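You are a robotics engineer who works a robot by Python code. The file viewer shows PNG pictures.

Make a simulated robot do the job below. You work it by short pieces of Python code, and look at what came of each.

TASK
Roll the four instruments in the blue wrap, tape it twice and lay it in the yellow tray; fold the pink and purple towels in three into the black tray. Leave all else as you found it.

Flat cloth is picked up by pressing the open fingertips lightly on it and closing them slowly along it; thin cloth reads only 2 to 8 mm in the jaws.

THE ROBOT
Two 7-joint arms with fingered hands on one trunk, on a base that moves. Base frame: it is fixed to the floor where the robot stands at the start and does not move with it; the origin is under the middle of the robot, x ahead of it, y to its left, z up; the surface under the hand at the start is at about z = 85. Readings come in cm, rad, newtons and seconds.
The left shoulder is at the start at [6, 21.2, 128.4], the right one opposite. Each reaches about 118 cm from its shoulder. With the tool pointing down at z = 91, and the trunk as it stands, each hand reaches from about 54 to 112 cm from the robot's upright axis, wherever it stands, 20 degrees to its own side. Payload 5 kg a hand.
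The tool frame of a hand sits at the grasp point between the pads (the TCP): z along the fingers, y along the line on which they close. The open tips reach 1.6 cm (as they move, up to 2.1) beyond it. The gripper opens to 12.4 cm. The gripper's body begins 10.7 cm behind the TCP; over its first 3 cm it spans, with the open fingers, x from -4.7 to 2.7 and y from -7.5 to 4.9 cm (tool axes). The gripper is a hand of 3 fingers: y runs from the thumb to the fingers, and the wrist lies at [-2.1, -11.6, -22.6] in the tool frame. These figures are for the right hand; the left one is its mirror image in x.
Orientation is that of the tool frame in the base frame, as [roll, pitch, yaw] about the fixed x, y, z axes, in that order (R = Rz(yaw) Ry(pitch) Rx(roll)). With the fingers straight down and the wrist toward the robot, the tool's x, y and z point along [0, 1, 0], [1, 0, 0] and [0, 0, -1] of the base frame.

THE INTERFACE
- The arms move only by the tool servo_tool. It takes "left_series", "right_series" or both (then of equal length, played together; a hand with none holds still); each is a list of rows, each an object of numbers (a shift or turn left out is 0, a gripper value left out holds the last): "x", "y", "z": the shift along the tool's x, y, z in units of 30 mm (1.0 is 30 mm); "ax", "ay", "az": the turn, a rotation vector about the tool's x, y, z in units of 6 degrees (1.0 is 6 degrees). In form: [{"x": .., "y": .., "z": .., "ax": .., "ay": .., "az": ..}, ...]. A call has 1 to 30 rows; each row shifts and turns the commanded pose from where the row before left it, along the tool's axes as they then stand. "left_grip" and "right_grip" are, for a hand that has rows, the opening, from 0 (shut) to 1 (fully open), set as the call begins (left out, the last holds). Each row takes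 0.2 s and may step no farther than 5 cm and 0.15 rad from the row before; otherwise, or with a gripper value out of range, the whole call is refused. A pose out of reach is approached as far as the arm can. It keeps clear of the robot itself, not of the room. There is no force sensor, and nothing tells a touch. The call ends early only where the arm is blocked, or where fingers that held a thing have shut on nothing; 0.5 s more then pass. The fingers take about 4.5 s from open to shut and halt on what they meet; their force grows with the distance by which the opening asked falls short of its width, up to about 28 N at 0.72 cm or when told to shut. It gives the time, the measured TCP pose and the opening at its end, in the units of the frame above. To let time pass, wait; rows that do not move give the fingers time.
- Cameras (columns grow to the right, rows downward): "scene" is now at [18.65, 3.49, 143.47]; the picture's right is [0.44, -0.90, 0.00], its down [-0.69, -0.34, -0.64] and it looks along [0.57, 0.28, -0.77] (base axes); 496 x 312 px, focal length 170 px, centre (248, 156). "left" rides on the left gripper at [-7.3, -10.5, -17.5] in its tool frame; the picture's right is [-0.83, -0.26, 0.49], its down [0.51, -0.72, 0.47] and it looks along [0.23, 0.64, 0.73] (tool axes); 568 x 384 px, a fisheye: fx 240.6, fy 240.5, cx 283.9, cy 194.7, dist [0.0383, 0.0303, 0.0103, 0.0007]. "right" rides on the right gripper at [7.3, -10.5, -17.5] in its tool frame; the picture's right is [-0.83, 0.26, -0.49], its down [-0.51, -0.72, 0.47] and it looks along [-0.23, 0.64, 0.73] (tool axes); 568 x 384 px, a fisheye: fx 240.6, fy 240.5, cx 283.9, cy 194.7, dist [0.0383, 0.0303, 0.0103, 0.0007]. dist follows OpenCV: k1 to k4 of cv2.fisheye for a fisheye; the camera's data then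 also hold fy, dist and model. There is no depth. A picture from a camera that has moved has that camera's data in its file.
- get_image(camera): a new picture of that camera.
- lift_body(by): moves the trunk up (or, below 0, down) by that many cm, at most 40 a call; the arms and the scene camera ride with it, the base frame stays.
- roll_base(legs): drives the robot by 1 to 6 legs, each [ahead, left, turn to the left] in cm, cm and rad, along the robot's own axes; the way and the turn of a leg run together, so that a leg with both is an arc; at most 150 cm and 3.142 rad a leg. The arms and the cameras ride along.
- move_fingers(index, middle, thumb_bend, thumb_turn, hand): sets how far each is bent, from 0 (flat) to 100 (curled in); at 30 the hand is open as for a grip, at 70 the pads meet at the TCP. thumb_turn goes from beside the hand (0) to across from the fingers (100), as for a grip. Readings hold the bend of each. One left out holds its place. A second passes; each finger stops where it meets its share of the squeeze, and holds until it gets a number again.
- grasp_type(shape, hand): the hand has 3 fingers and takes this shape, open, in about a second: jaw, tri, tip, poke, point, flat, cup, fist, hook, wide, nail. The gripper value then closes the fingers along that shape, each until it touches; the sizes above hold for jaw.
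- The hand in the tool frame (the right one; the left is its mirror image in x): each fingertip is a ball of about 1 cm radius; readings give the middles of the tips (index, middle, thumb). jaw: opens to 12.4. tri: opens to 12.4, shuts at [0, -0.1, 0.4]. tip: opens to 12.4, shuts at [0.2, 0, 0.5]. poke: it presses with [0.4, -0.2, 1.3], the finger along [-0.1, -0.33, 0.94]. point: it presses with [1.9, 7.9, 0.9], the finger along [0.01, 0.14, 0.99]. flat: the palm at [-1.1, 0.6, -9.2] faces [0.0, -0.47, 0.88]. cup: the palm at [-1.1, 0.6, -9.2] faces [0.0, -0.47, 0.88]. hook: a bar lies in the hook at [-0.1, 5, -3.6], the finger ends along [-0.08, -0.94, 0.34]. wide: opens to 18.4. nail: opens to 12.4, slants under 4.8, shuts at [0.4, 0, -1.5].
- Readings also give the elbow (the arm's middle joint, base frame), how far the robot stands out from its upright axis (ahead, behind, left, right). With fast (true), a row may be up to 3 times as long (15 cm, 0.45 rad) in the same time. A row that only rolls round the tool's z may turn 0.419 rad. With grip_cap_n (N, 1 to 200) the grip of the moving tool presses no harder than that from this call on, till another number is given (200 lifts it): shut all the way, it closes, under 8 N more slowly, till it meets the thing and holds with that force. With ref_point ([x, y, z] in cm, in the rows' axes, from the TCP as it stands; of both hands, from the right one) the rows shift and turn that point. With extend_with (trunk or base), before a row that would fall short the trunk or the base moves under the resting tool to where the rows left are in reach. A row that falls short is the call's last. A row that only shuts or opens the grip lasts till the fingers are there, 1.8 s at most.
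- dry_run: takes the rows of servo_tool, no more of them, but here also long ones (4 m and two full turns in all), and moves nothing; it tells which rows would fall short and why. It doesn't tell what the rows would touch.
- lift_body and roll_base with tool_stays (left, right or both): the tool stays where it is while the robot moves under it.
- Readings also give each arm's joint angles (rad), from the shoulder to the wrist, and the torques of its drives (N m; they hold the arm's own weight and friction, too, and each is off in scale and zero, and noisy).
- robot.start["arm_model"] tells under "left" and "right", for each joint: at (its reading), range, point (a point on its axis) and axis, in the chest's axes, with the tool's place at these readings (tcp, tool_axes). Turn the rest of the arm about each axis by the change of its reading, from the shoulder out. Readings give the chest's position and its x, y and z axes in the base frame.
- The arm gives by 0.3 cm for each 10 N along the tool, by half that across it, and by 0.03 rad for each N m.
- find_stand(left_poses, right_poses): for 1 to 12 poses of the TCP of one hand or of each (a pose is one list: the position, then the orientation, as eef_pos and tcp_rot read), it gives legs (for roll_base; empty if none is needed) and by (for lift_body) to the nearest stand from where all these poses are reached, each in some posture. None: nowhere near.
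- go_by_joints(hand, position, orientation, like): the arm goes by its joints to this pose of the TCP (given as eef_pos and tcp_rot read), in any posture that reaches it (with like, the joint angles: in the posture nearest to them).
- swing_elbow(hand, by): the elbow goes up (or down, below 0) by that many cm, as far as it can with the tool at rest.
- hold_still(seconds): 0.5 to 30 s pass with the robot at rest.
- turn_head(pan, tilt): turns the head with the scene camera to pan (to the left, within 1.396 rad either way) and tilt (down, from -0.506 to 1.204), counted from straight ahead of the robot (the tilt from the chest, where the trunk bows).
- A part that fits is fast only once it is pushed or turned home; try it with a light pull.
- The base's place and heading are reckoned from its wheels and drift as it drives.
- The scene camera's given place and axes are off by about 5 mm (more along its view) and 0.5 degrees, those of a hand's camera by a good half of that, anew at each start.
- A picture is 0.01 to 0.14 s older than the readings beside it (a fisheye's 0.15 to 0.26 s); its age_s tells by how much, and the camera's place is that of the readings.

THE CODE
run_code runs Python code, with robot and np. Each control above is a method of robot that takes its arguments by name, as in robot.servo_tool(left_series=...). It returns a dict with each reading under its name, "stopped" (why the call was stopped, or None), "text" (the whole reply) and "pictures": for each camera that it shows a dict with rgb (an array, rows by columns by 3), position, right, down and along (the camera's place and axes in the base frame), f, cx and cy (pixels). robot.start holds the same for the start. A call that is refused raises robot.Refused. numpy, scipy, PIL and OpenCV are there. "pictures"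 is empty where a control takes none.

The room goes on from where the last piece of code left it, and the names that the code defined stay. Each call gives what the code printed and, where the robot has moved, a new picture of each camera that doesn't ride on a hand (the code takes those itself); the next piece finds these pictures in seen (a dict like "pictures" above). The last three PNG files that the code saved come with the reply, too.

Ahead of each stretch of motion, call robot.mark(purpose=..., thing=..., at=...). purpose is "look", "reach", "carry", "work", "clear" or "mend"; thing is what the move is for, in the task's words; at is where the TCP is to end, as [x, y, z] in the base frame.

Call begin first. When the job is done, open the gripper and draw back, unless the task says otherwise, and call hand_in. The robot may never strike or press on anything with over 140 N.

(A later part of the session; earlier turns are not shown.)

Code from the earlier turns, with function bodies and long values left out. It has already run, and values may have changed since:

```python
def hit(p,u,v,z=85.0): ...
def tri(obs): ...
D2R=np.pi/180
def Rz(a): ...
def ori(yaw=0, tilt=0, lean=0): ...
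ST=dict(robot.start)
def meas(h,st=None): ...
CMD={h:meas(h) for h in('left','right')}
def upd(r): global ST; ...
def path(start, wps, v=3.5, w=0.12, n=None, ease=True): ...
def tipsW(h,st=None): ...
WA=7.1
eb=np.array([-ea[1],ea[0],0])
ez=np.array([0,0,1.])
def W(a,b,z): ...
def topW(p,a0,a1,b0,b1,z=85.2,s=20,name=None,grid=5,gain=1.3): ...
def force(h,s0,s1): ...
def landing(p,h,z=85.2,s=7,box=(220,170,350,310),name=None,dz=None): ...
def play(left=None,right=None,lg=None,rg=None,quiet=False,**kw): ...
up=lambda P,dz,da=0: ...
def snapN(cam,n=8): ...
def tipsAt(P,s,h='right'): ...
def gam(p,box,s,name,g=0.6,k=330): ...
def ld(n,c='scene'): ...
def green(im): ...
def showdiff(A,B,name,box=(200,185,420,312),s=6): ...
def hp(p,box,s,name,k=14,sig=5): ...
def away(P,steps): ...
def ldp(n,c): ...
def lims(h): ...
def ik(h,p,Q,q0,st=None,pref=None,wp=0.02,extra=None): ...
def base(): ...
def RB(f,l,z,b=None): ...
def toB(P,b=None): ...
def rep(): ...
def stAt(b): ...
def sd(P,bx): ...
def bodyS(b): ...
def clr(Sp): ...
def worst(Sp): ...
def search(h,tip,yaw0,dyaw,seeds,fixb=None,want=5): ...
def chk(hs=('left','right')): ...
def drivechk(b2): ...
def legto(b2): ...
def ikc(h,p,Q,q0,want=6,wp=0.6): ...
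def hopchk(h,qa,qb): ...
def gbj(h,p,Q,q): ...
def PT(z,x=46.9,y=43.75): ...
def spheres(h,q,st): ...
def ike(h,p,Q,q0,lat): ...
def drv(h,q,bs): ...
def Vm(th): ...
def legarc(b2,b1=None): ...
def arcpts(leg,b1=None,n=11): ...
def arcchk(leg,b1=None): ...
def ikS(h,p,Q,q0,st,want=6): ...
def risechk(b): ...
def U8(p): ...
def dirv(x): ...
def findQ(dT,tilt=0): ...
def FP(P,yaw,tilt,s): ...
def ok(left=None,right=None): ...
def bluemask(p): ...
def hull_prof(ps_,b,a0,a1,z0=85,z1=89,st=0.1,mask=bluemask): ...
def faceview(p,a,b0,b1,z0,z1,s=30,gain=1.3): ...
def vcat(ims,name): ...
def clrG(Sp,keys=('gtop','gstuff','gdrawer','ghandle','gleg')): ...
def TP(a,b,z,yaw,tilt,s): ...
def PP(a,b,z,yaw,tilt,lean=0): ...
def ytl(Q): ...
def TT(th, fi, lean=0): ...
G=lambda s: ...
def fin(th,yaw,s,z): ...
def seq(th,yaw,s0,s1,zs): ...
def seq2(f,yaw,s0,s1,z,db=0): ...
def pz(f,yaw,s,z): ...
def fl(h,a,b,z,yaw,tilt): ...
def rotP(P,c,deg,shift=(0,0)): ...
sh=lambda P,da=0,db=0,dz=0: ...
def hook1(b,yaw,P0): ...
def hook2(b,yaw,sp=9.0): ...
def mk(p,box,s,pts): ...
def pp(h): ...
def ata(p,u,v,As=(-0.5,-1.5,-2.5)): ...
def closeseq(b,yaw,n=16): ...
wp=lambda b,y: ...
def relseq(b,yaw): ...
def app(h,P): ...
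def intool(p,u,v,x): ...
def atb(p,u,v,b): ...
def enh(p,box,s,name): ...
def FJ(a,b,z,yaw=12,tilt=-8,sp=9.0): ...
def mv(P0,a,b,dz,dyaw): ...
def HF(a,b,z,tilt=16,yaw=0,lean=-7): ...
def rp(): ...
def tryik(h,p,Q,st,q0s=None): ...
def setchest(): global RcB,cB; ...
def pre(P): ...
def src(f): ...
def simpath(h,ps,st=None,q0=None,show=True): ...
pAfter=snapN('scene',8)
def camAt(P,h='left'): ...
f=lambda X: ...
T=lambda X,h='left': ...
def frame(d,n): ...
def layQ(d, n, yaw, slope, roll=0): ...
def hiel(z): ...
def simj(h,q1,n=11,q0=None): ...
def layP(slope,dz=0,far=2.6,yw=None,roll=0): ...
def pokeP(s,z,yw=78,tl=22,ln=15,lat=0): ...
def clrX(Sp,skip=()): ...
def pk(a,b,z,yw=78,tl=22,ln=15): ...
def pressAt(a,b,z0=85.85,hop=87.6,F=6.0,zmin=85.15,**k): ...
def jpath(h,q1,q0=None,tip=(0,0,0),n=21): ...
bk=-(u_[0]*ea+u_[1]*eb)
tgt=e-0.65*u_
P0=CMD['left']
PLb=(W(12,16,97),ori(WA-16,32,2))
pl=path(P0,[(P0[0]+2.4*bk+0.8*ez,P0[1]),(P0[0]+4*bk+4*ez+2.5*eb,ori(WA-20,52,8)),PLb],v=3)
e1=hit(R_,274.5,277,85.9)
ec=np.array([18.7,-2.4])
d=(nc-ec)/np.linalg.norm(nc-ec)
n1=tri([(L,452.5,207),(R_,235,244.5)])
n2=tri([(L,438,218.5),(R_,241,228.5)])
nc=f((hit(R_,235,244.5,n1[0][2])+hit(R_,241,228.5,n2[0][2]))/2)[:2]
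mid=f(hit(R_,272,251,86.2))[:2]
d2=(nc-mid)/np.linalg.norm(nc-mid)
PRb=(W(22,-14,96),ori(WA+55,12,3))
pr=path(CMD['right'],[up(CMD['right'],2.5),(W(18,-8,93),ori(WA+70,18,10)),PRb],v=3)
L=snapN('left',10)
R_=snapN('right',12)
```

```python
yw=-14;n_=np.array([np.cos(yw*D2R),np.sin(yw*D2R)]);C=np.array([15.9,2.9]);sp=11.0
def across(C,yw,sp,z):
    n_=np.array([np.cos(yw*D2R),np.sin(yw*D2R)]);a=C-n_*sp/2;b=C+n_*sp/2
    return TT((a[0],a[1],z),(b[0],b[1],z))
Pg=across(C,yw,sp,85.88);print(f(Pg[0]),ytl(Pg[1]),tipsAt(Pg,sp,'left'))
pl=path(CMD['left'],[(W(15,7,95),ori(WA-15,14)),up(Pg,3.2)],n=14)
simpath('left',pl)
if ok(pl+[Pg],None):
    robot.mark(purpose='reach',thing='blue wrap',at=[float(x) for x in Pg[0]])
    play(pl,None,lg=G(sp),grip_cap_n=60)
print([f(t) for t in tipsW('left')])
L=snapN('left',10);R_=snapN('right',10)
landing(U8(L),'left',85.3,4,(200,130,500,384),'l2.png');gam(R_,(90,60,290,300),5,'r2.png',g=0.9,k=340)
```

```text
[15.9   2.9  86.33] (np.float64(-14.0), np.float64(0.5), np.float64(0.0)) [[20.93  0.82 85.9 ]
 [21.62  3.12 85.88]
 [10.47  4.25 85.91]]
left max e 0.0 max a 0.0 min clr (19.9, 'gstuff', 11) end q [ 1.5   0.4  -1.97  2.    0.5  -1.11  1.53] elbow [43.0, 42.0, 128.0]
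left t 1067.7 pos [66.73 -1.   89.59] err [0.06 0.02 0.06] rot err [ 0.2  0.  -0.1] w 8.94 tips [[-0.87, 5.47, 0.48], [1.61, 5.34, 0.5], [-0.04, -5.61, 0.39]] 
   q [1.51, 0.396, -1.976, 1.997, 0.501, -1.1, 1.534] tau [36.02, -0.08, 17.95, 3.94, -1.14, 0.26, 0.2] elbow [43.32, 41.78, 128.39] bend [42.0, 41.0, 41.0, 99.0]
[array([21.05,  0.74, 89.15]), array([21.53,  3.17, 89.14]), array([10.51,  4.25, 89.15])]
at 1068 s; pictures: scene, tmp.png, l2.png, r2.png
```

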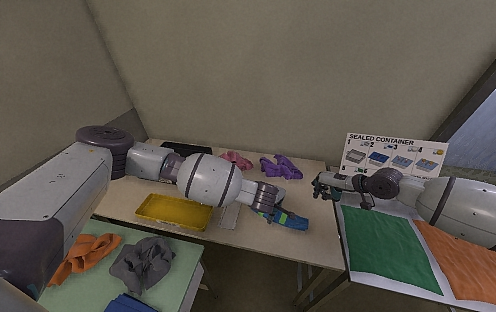

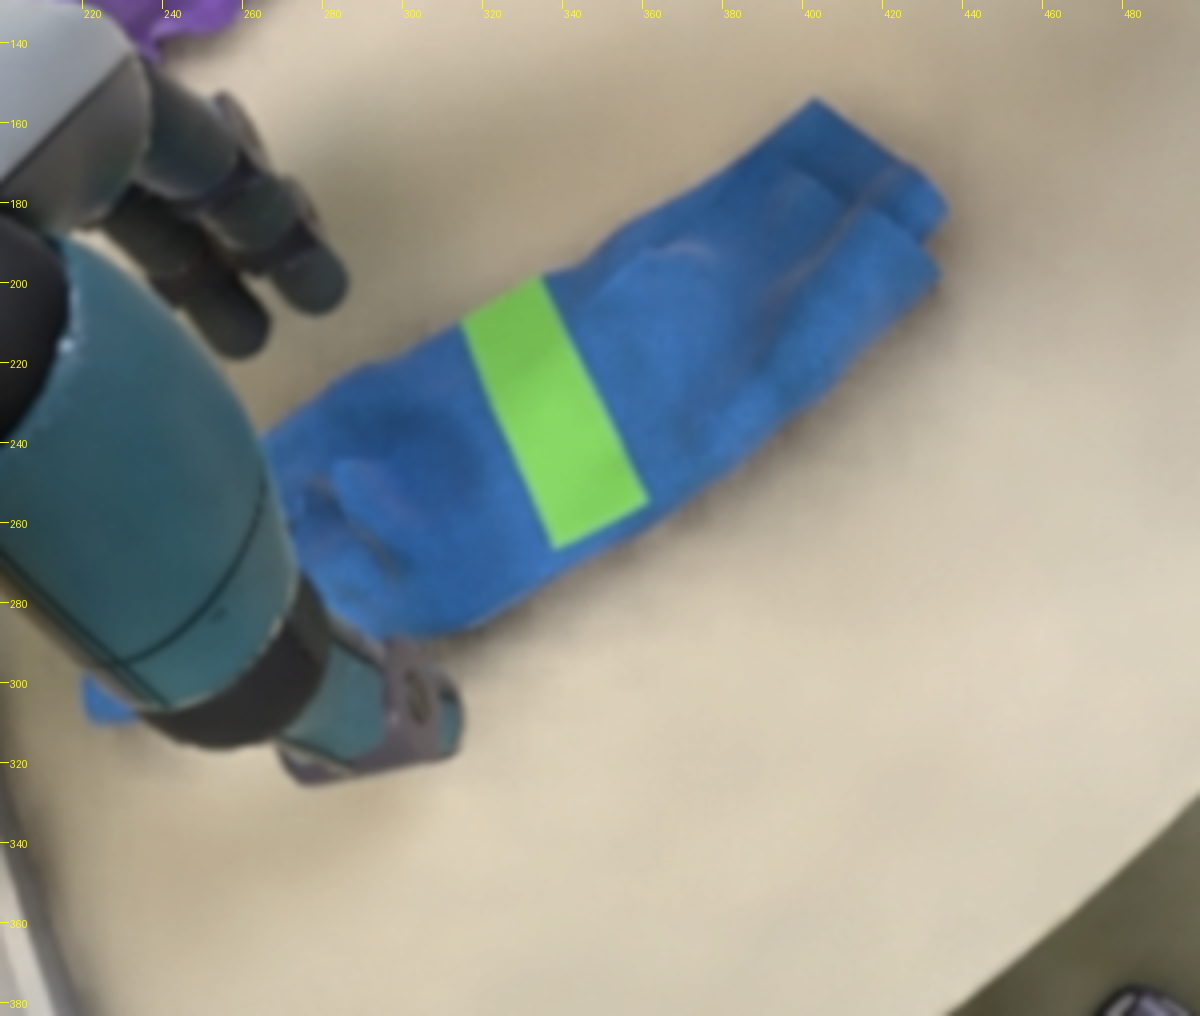

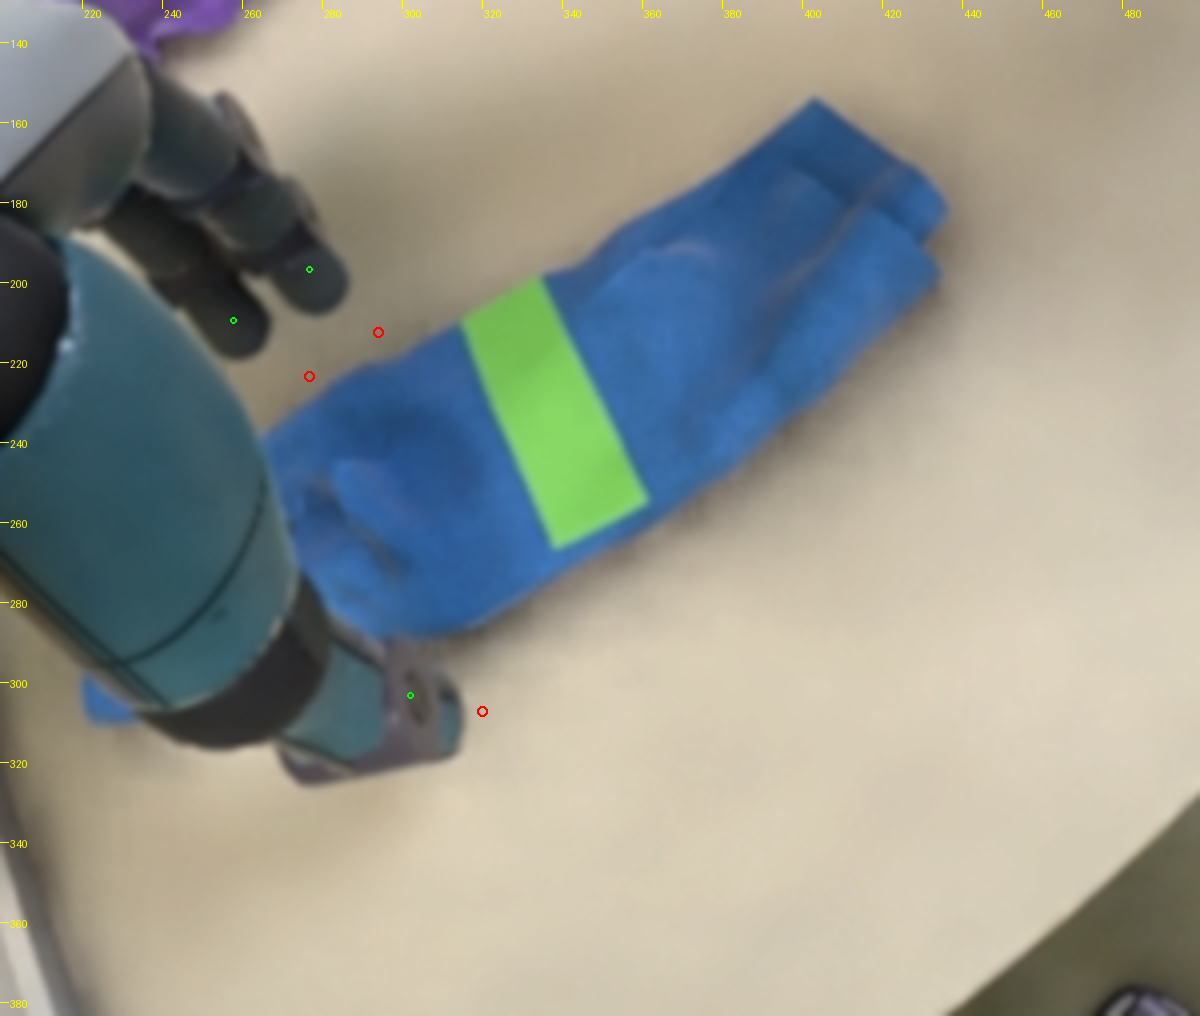

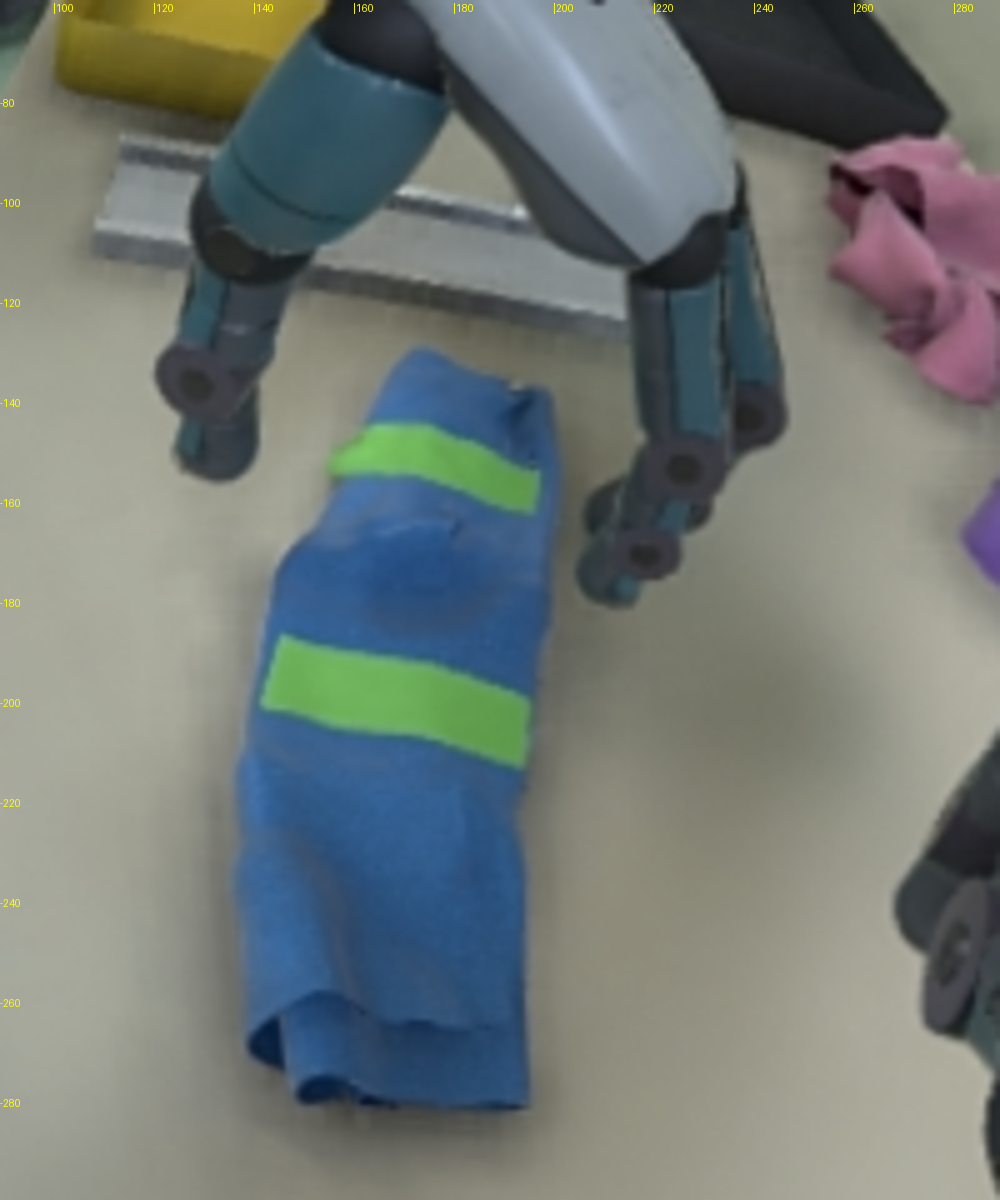

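```python
C=C+0.45*n_;Pg=across(C,yw,sp,85.88);s0=dict(ST)
pl=path(CMD['left'],[up(Pg,1.6),Pg],n=4)
if ok(pl,None):
    play(pl,None,quiet=True)
    print(force('left',s0,ST),[f(t) for t in tipsW('left')],meas('left')[0]-CMD['left'][0])
    play([Pg]*15,None,lg=0.0,grip_cap_n=16)
print(force('left',s0,ST),[f(t) for t in tipsW('left')])
L=snapN('left',10);R_=snapN('right',10)
gam(L,(200,130,500,384),4,'l2.png',0.8,330);gam(R_,(90,60,290,300),5,'r2.png',g=0.9,k=340)
```

```text
[ 0.9 -0.7  3.2] [array([21.39,  0.64, 85.99]), array([21.97,  3.06, 86.09]), array([10.85,  4.15, 85.96])] [-0.0399136   0.02230333  0.08001722]
left t 1074.6 pos [67.14 -1.05 86.58] err [0.02 0.02 0.25] rot err [ 0.1 -0.1 -0.1] w 3.64 tips [[-0.9, 2.3, 0.52], [1.6, 2.32, 0.51], [0.09, -4.03, 0.34]] 
   q [1.468, 0.382, -1.993, 1.946, 0.457, -1.07, 1.543] tau [33.38, 0.25, 13.95, 4.15, -0.38, 0.1, 0.12] elbow [43.2, 41.1, 126.6] bend [61.0, 61.0, 54.0, 100.0]
[ 1.6 -0.5  5.1] [array([18.37,  1.38, 86.08]), array([19. ,  3.8, 86.1]), array([12.47,  3.88, 86.2 ])]
at 1081 s; pictures: scene, l2.png, r2.png
```

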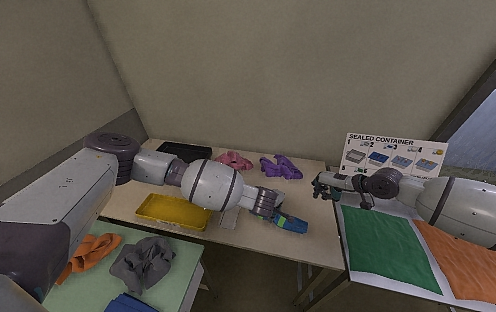

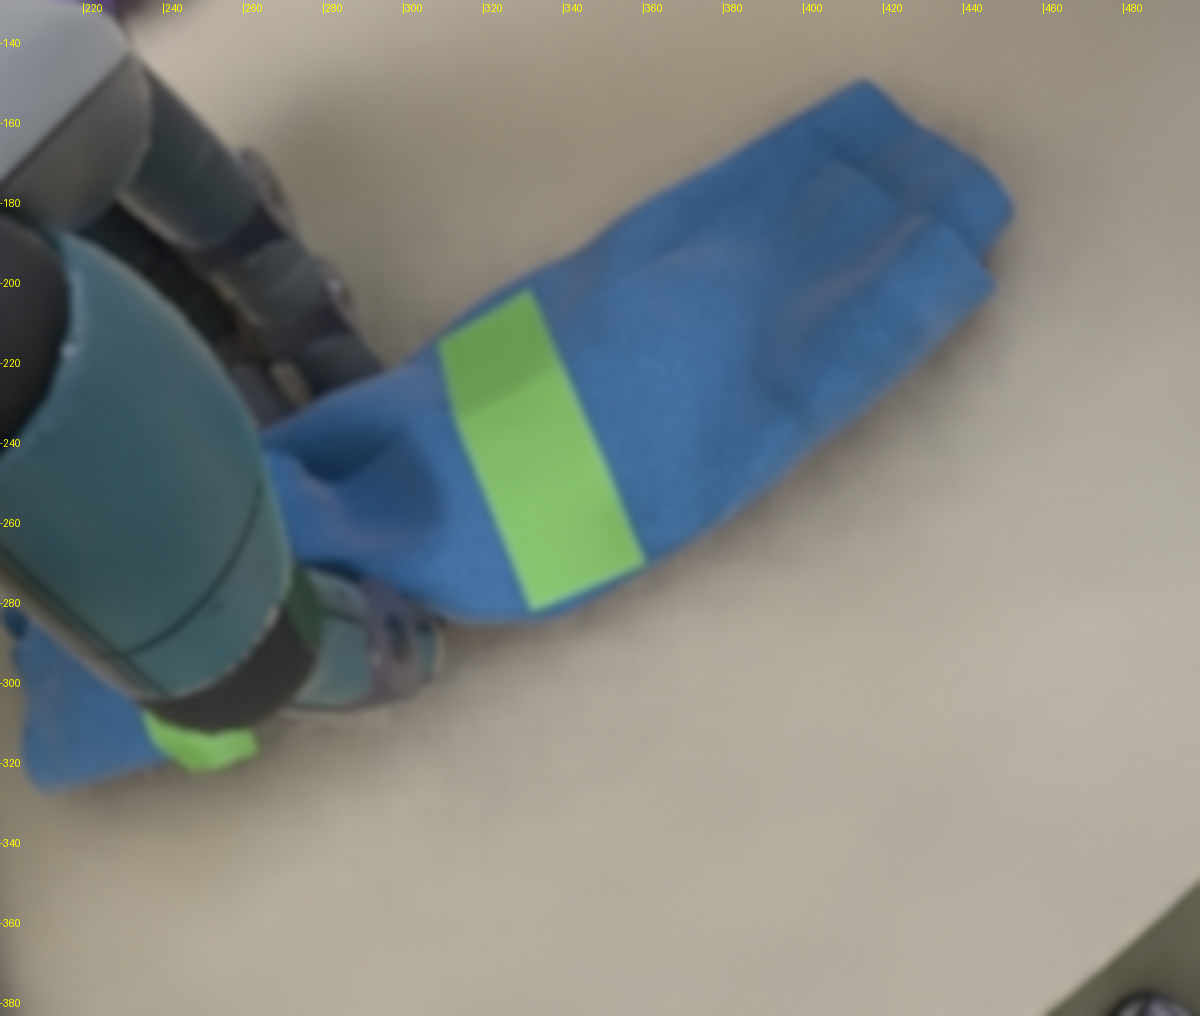

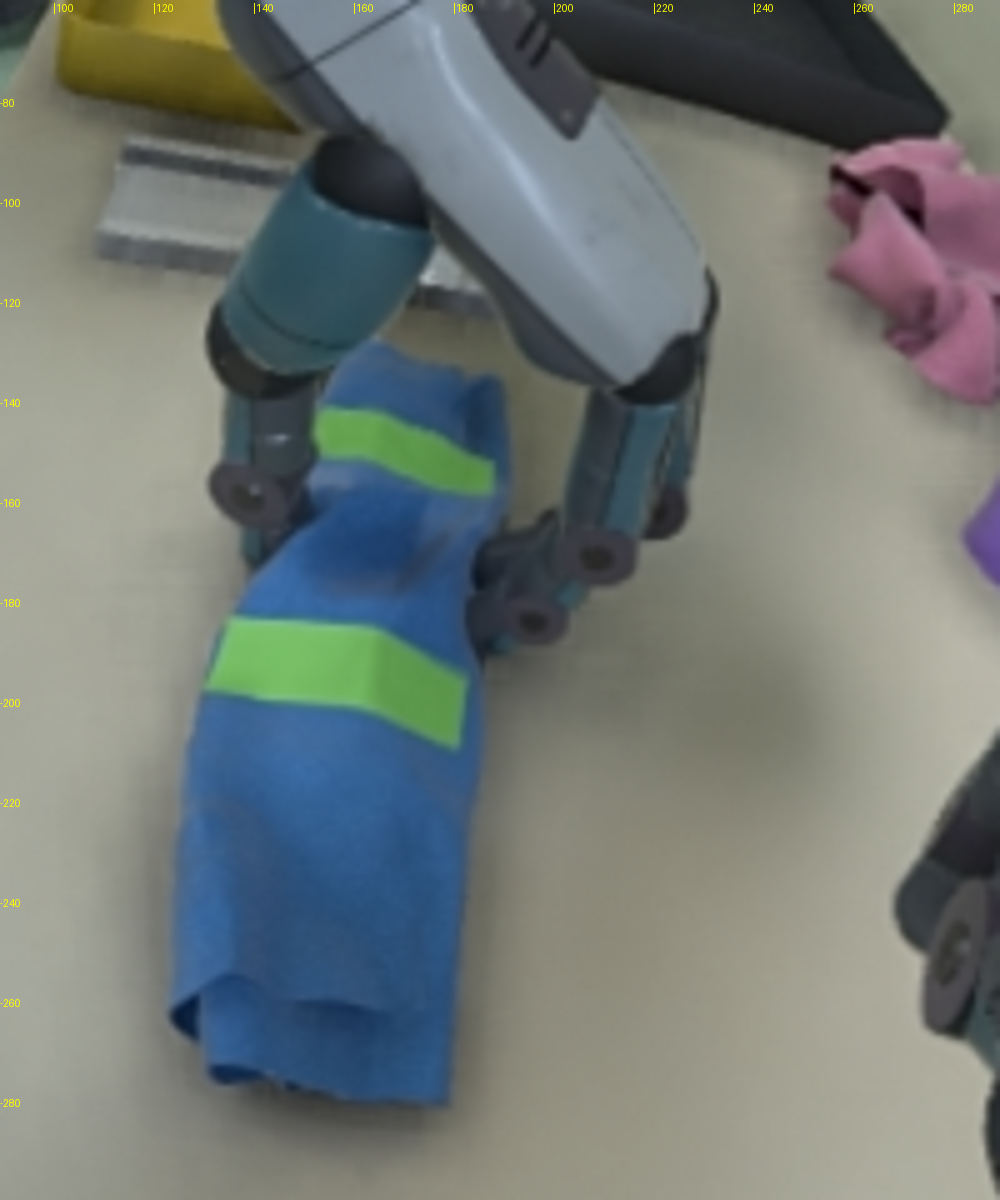

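```python
P0=CMD['left'];pl=path(P0,[up(P0,2.8)],n=6)
robot.mark(purpose='carry',thing='blue wrap',at=[float(x) for x in W(9.3,49,87)])
if ok(pl,None):play(pl,None)
print(force('left',s0,ST),[f(t) for t in tipsW('left')])
L=snapN('left',10);R_=snapN('right',10)
gam(L,(200,130,500,384),4,'l2.png',0.8,330);gam(R_,(90,60,290,300),5,'r2.png',g=0.9,k=340)
```

```text
STOPPED stopped in row 6 (left hand): the held thing left the tool; the commanded pose is now the measured one
left t 1082.7 pos [67.21 -1.05 89.19] err [0.09 0.02 0.06] rot err [ 0.1 -0.1 -0.1] w 0.96 tips [[-0.76, 0.81, 0.47], [1.6, 1.0, 0.41], [-0.01, -1.73, 0.26]] 
   q [1.508, 0.391, -1.979, 1.983, 0.497, -1.091, 1.534] tau [36.69, -0.25, 16.71, 3.47, -1.01, -0.01, 0.09] elbow [43.4, 41.61, 128.21] bend [70.0, 70.0, 64.0, 100.0]
[ 0.3 -1.1  0.9] [array([17.03,  1.87, 88.73]), array([17.79,  4.11, 88.79]), array([14.75,  3.21, 88.91])]
at 1083 s; pictures: scene, l2.png, r2.png
```

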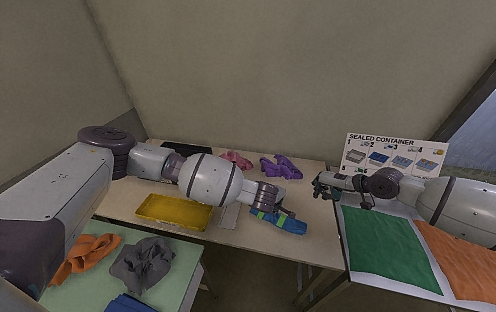

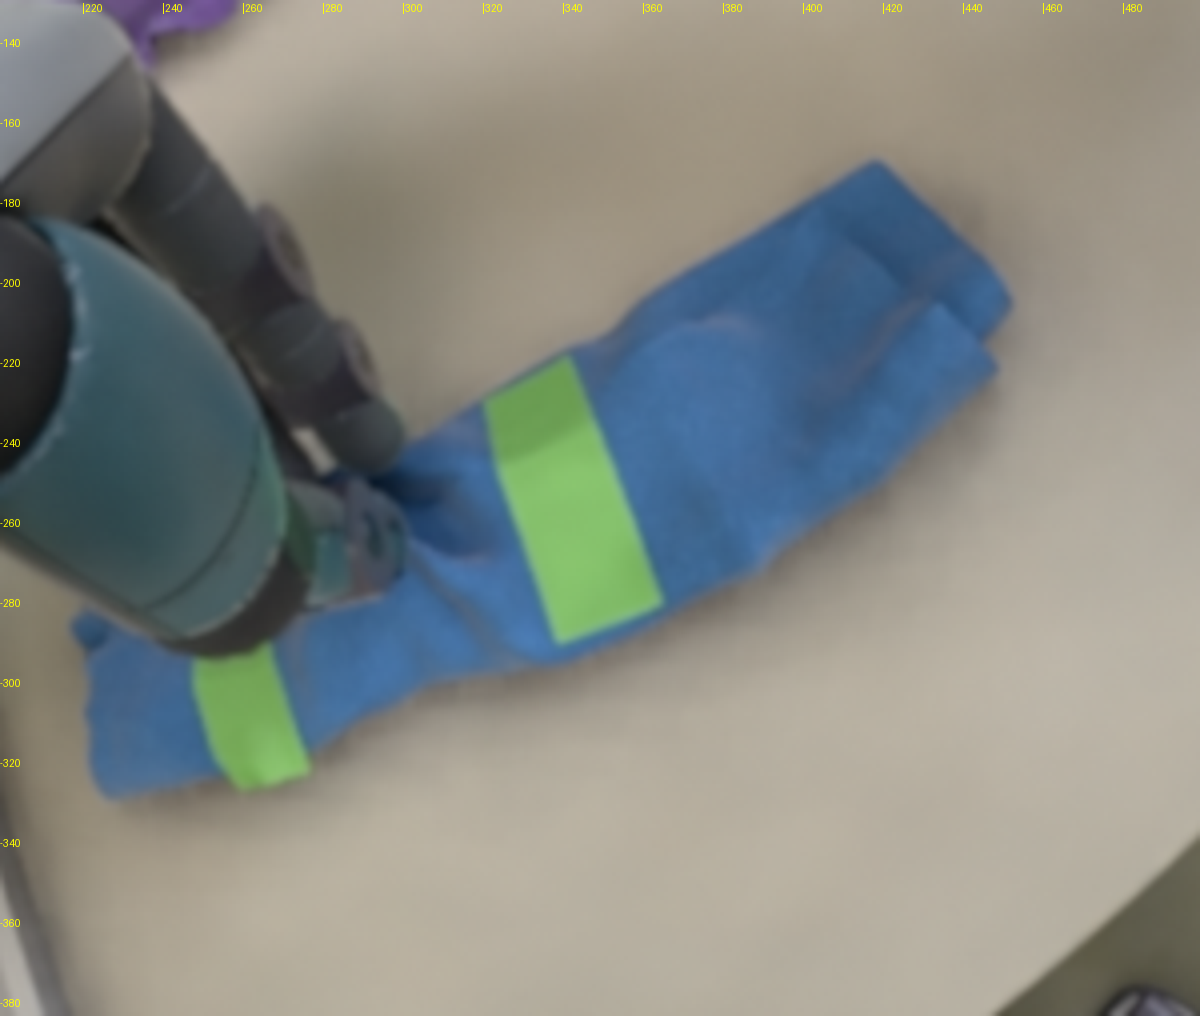

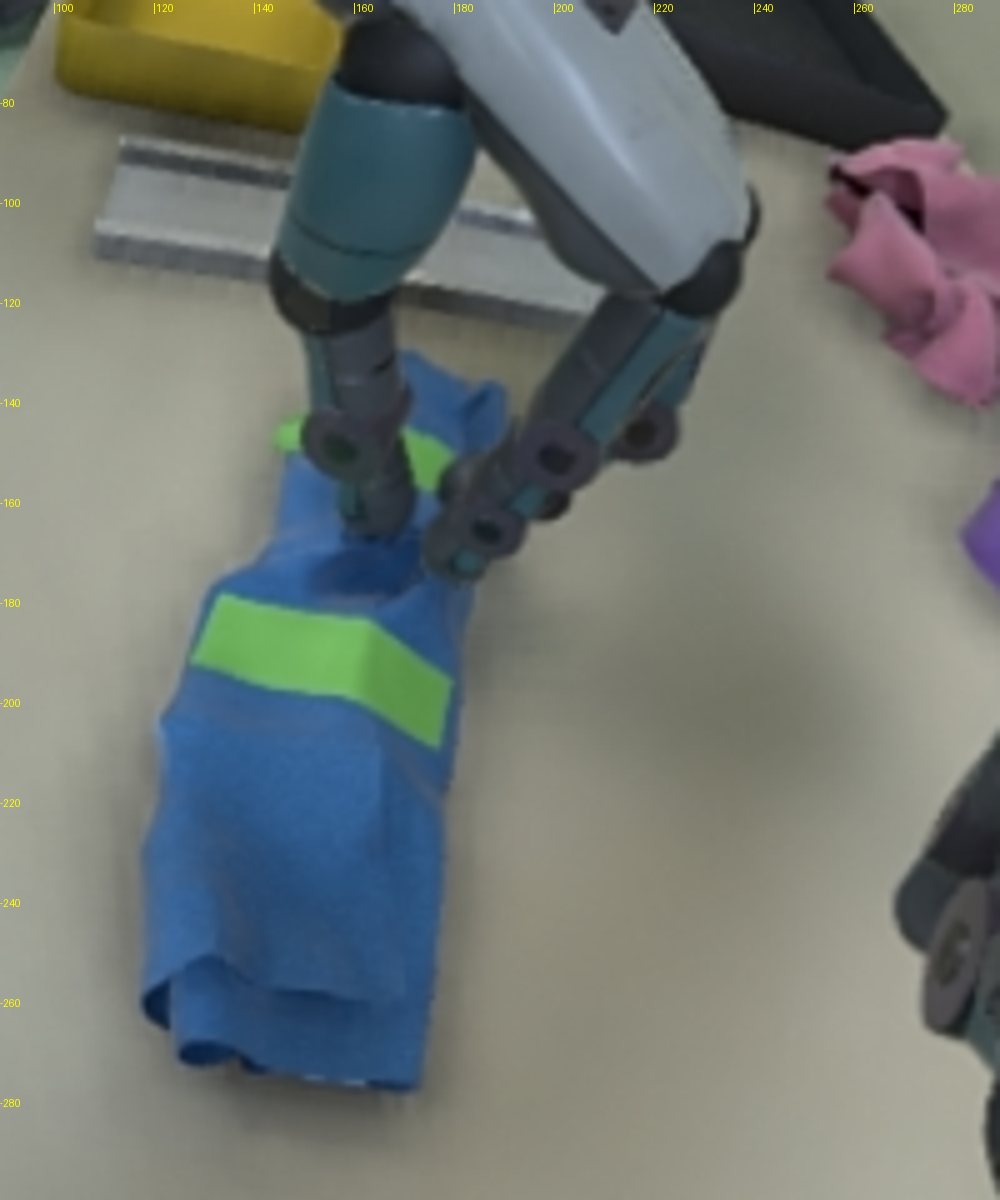

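```python
S=snapN('scene',10)
vcat([topW(U8(R_),6,24,-15,18,85.8,34,None,2,1.3),topW(U8(L),6,24,-15,18,85.8,34,None,2,1.5)],'a.png')
A=topW(U8(pAfter),-2,22,28,70,85.2,26,None,2,1.2);B=topW(U8(pAfter),-2,22,28,70,88.8,26,None,2,1.2);vcat([A,B],'b.png')
```

```text
at 1083 s; pictures: a.png, b.png
```

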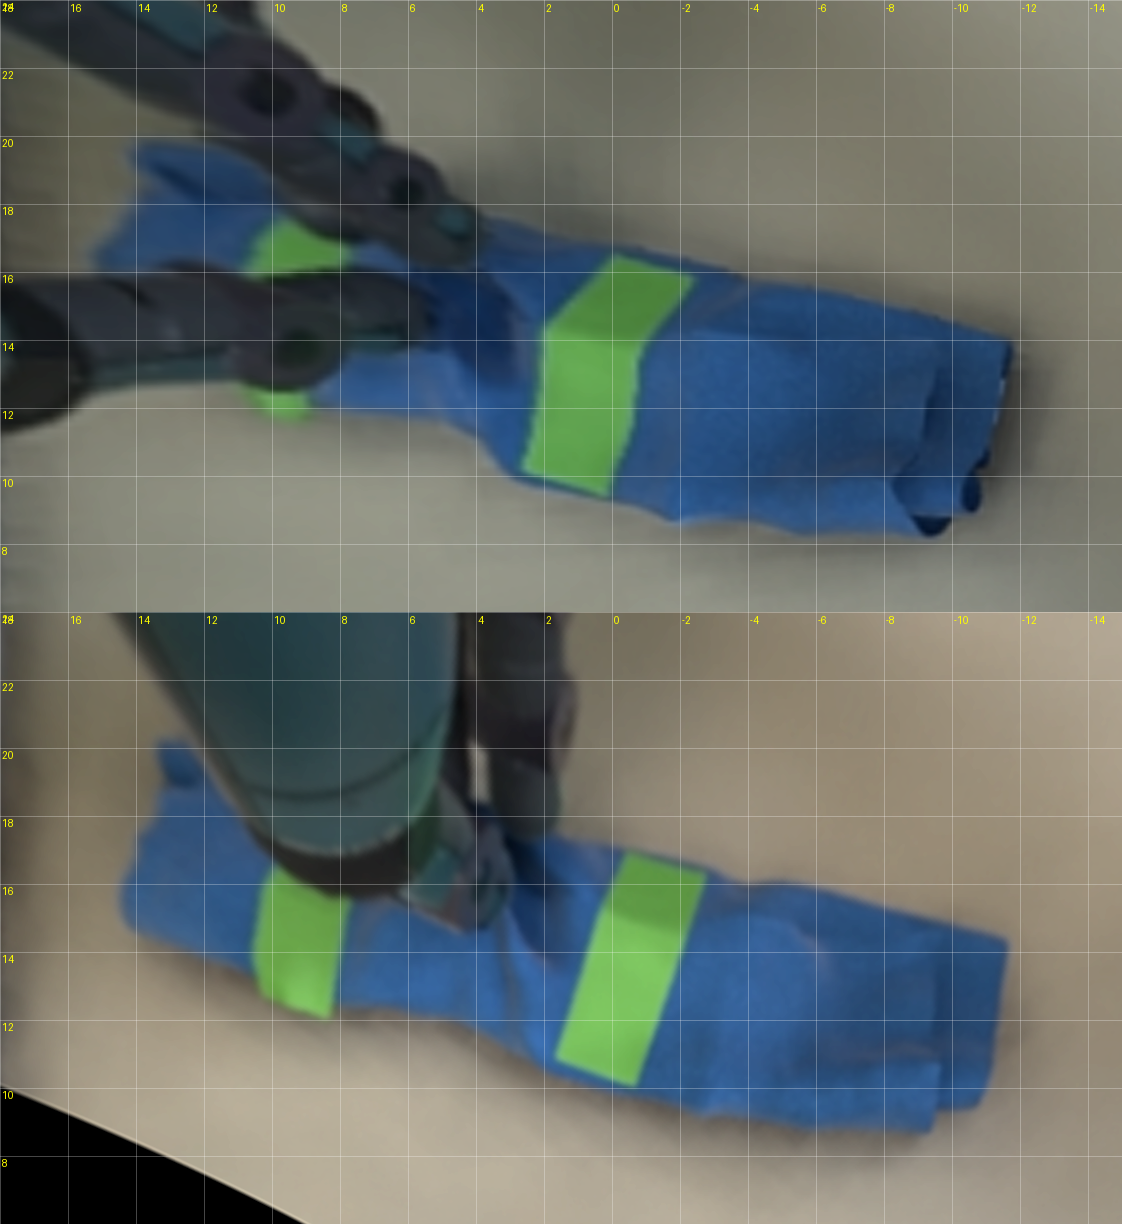

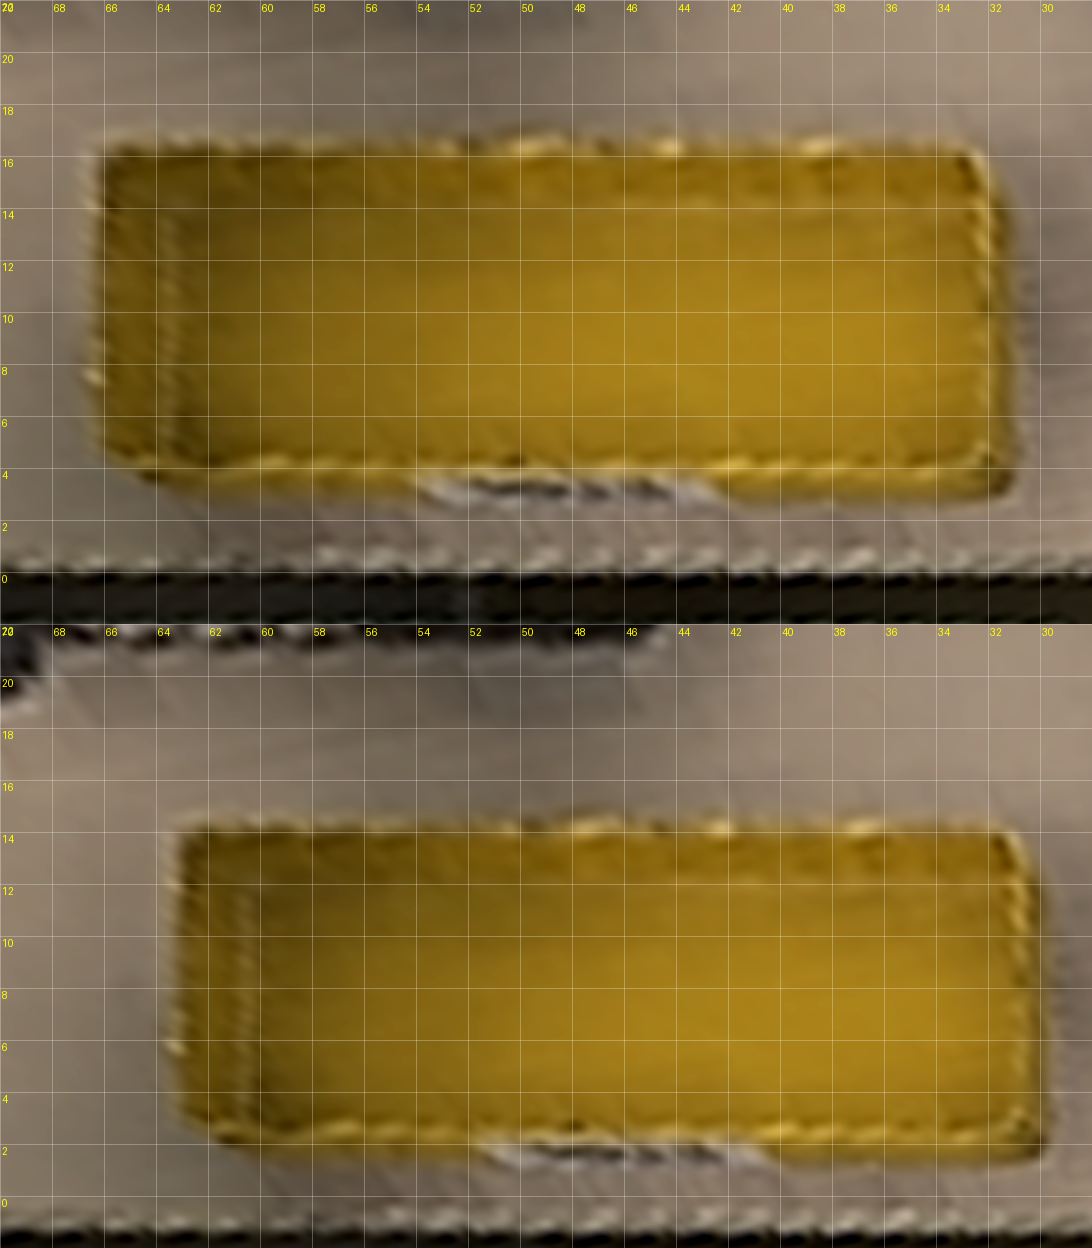

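```python
CL=np.array([17.1,12.1]);CR=np.array([11.9,-8.7])
PgL=across(CL,-13,8.2,85.9);PgR=across(CR,-3,8.8,85.9)
print(tipsAt(PgL,8.2,'left'),tipsAt(PgR,8.8,'right'))
pl=path(CMD['left'],[up(CMD['left'],2.0),(W(17,10,92),PgL[1]),up(PgL,3.2)],n=15)
pr=path(CMD['right'],[(W(15,-14,94),ori(WA+22,5)),up(PgR,3.2)],n=15)
simpath('left',pl);simpath('right',pr)
dl=np.array([-9.7,45]);
print(ok(pl+[PgL],pr+[PgR]))
# end poses in the tray
cen=W(*(CL+CR)/2,86);ang=np.degrees(np.arctan2(CL[0]-CR[0],CL[1]-CR[1]));print(ang)
def toTray(P,dz=0,c=(7.5,47.2)): 
    M=Rz(ang);return (W(c[0],c[1],86+dz)+M@(P[0]-cen),M@P[1])
for h,P in(('left',PgL),('right',PgR)):
    Pt=toTray(P);q,e,a,el=tryik(h,*Pt,ST);print(h,f(Pt[0]),ytl(Pt[1]),q,e,el,clrX(spheres(h,q,ST)[0][:12]))
```

```text
[[20.8  10.43 85.92]
 [21.46 12.74 85.9 ]
 [13.01 13.04 85.93]] [[ 16.22  -8.13  85.92]
 [ 16.21 -10.53  85.9 ]
 [  7.41  -8.46  85.93]]
left max e 0.0 max a 0.0 min clr (23.6, 'gtop', 14) end q [ 1.54  0.57 -2.01  2.03  0.49 -0.99  1.47] elbow [38.0, 48.0, 130.0]
right max e 0.0 max a 0.0 min clr (37.6, 'gtop', 18) end q [ 0.51  1.01 -0.97  2.34  0.21 -1.5   1.41] elbow [46.0, -60.0, 113.0]
True
14.036243467926484
left [ 7.49 57.92 86.35] (np.float64(1.0), np.float64(0.7), np.float64(0.0)) [ 1.64  1.34 -2.19  1.9   0.62 -0.44  1.01] 0.0 [  4.  60. 135.] (9.9, 'ytray', 11)
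right [ 7.49 36.48 86.35] (np.float64(11.0), np.float64(0.7), np.float64(0.0)) [ 0.75  0.07 -1.27  1.75 -0.   -1.69  1.28] 0.0 [ 48. -18. 100.] (8.7, 'table', 4)
at 1083 s; pictures: scene
```

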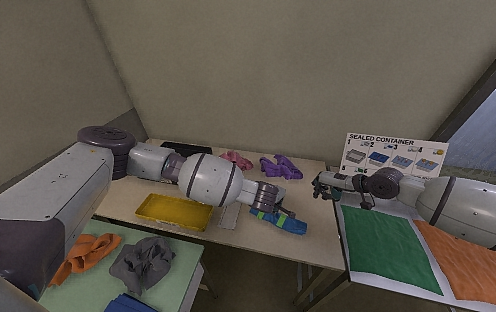

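```python
robot.mark(purpose='mend',thing='blue wrap',at=[float(x) for x in PgL[0]])
upd(robot.grasp_type(shape='jaw',hand='right'))
if ok(pl,pr):play(pl,pr,lg=G(8.2),rg=G(8.8),grip_cap_n=60)
L=snapN('left',10);R_=snapN('right',10)
landing(U8(L),'left',85.3,4,(220,120,500,360),'l2.png');landing(U8(R_),'right',85.3,4,(70,120,350,360),'r2.png')
print([f(t) for t in tipsW('left')],[f(t) for t in tipsW('right')])
```

```text
left t 1087.9 pos [66.63  8.26 89.54] err [-0.01  0.   -0.01] rot err [ 0.1  0.1 -0.1] w 5.81 tips [[-0.85, 3.94, 0.47], [1.5, 4.04, 0.52], [-0.07, -4.22, 0.39]] 
   q [1.534, 0.572, -2.002, 2.023, 0.492, -0.988, 1.461] tau [36.51, 0.51, 16.03, 2.32, -0.83, -0.1, 0.29] elbow [37.71, 48.01, 130.1] bend [50.0, 50.0, 51.0, 100.0]
right t 1087.9 pos [ 64.31 -12.97  89.59] err [0.07 0.08 0.04] rot err [ 0.2  0.  -0. ] w 6.86 tips [[0.75, 4.32, 0.46], [-1.64, 4.33, 0.49], [0.02, -4.47, 0.39]] 
   q [0.525, 1.012, -0.991, 2.34, 0.211, -1.489, 1.422] tau [21.06, 12.88, 13.38, 14.31, -1.7, 0.17, 0.17] elbow [46.11, -59.91, 113.1] bend [48.0, 48.0, 48.0, 100.0]
[array([20.73, 10.39, 89.11]), array([21.36, 12.65, 89.07]), array([12.96, 12.99, 89.11])] [array([16.33, -8.11, 89.18]), array([ 16.22, -10.49,  89.15]), array([ 7.52, -8.37, 89.15])]
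at 1088 s; pictures: scene, l2.png, tmp.png, r2.png
```

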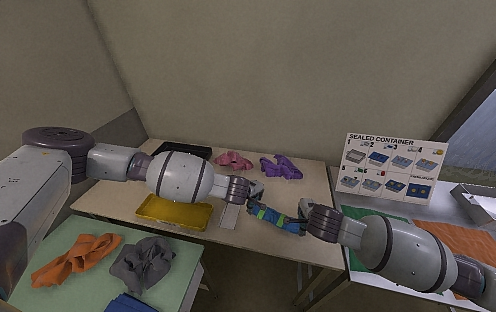

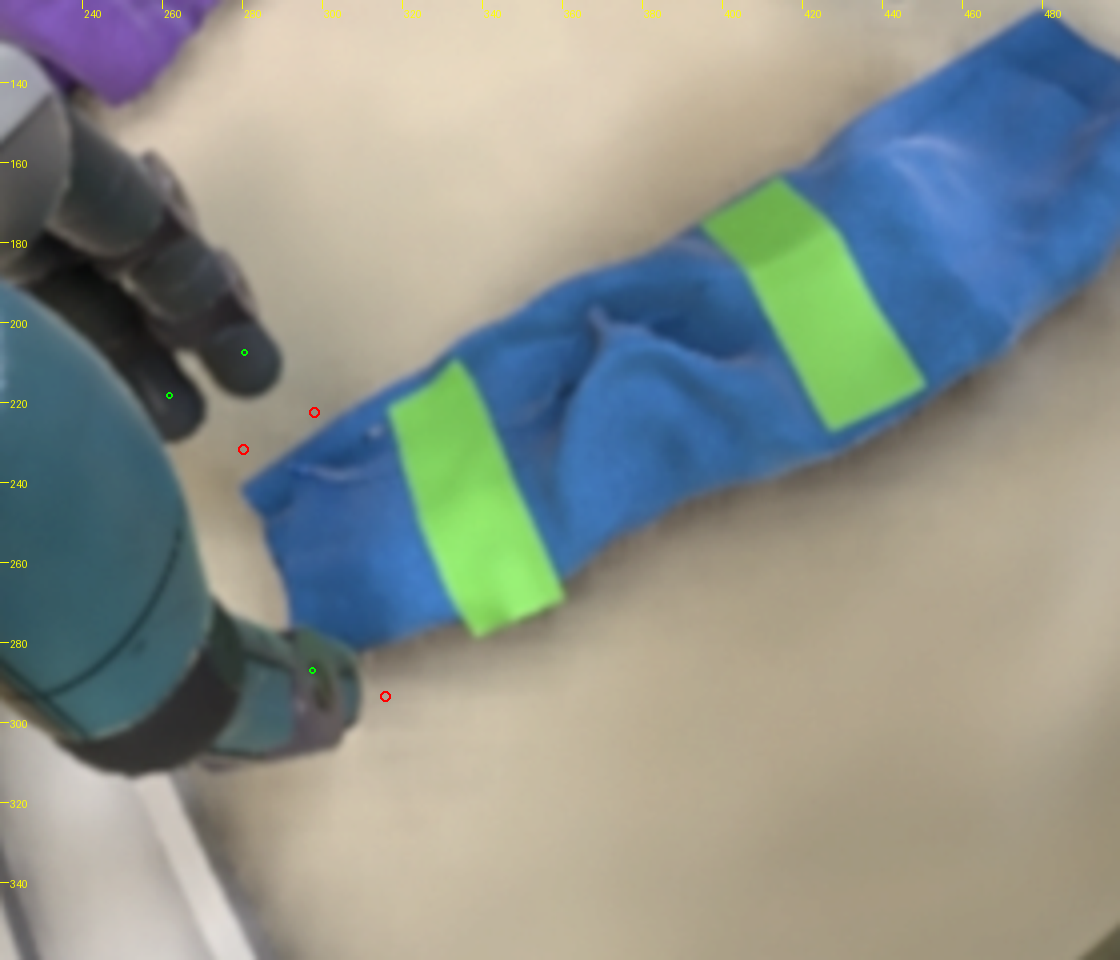

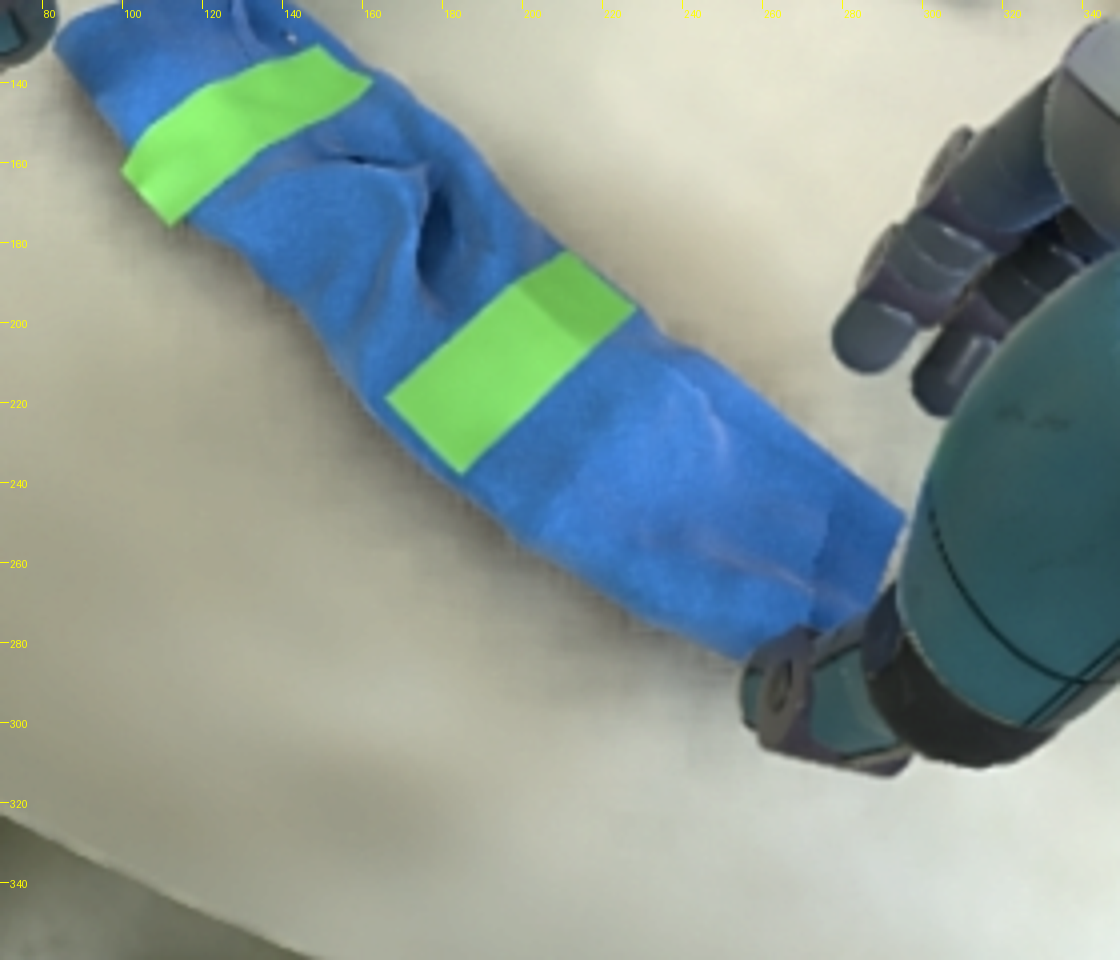

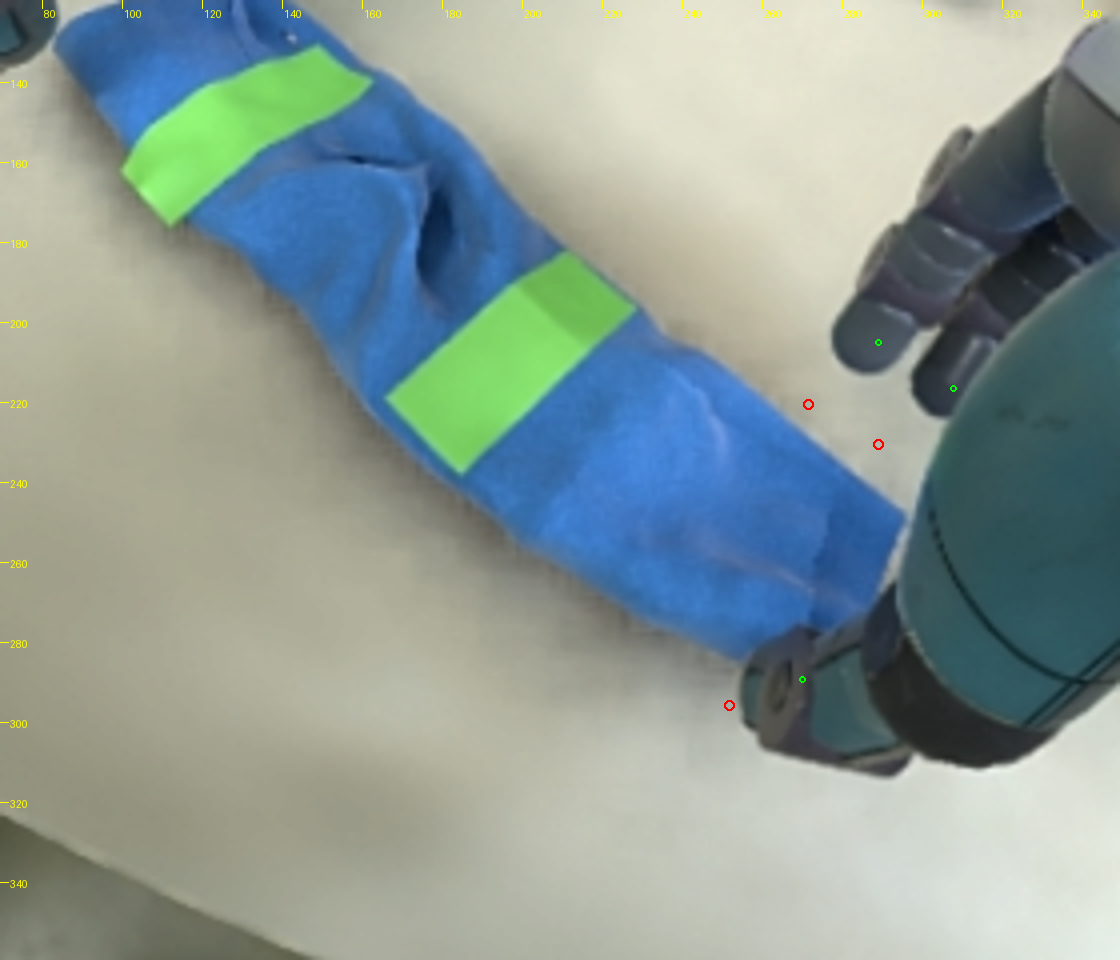

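```python
PgL=sh(PgL,0.35,-0.25,0.0);PgR=sh(PgR,-0.1,0.1,0.0);s0=dict(ST)
pl=path(CMD['left'],[up(PgL,1.5),PgL],n=4);pr=path(CMD['right'],[up(PgR,1.5),PgR],n=4)
if ok(pl,pr):
    play(pl,pr,quiet=True)
    print(force('left',s0,ST),force('right',s0,ST))
    pl=[sh(PgL,0,0,0.01*(i%2)) for i in range(14)];pr=[sh(PgR,0,0,0.01*(i%2)) for i in range(14)]
    play(pl,pr,lg=0.0,rg=0.0,grip_cap_n=24)
print(force('left',s0,ST),force('right',s0,ST));print([f(t) for t in tipsW('left')],[f(t) for t in tipsW('right')])
L=snapN('left',10);R_=snapN('right',10)
gam(L,(220,90,560,340),4,'l2.png',0.8,330);gam(R_,(10,90,350,340),4,'r2.png',g=0.8,k=330)
```

```text
[ 0.1 -0.2  2. ] [-2.2 -1.3  6.8]
left t 1094.9 pos [66.95  8.06 86.57] err [-0.07  0.01  0.21] rot err [ 0.1  0.2 -0.1] w 0.0 tips [[-1.03, 0.53, 0.64], [1.45, 0.1, 0.43], [0.1, -1.21, 0.4]] 
   q [1.503, 0.55, -2.018, 1.976, 0.45, -0.963, 1.48] tau [34.24, 0.94, 13.85, 3.99, -0.62, 0.01, 0.21] elbow [38.2, 47.21, 128.32] bend [69.0, 72.0, 70.0, 100.0]
right t 1094.9 pos [ 64.19 -12.95  86.63] err [0.06 0.01 0.27] rot err [0.2 0.  0.1] w 0.0 tips [[0.72, 0.36, 0.41], [-1.65, 0.19, 0.51], [0.0, -1.65, 0.4]] 
   q [0.497, 0.998, -1.011, 2.299, 0.164, -1.445, 1.433] tau [19.55, 13.01, 11.29, 12.11, -1.49, 0.14, 0.21] elbow [45.4, -59.71, 112.0] bend [70.0, 71.0, 67.0, 100.0]
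[1.4 0.4 1.6] [-2.  -0.8  6. ]
[array([17.66, 10.74, 85.93]), array([17.8 , 13.26, 86.14]), array([16.22, 12.24, 86.16])] [array([12.26, -7.89, 86.23]), array([ 11.97, -10.25,  86.12]), array([10.21, -8.51, 86.21])]
at 1095 s; pictures: scene, l2.png, r2.png
```

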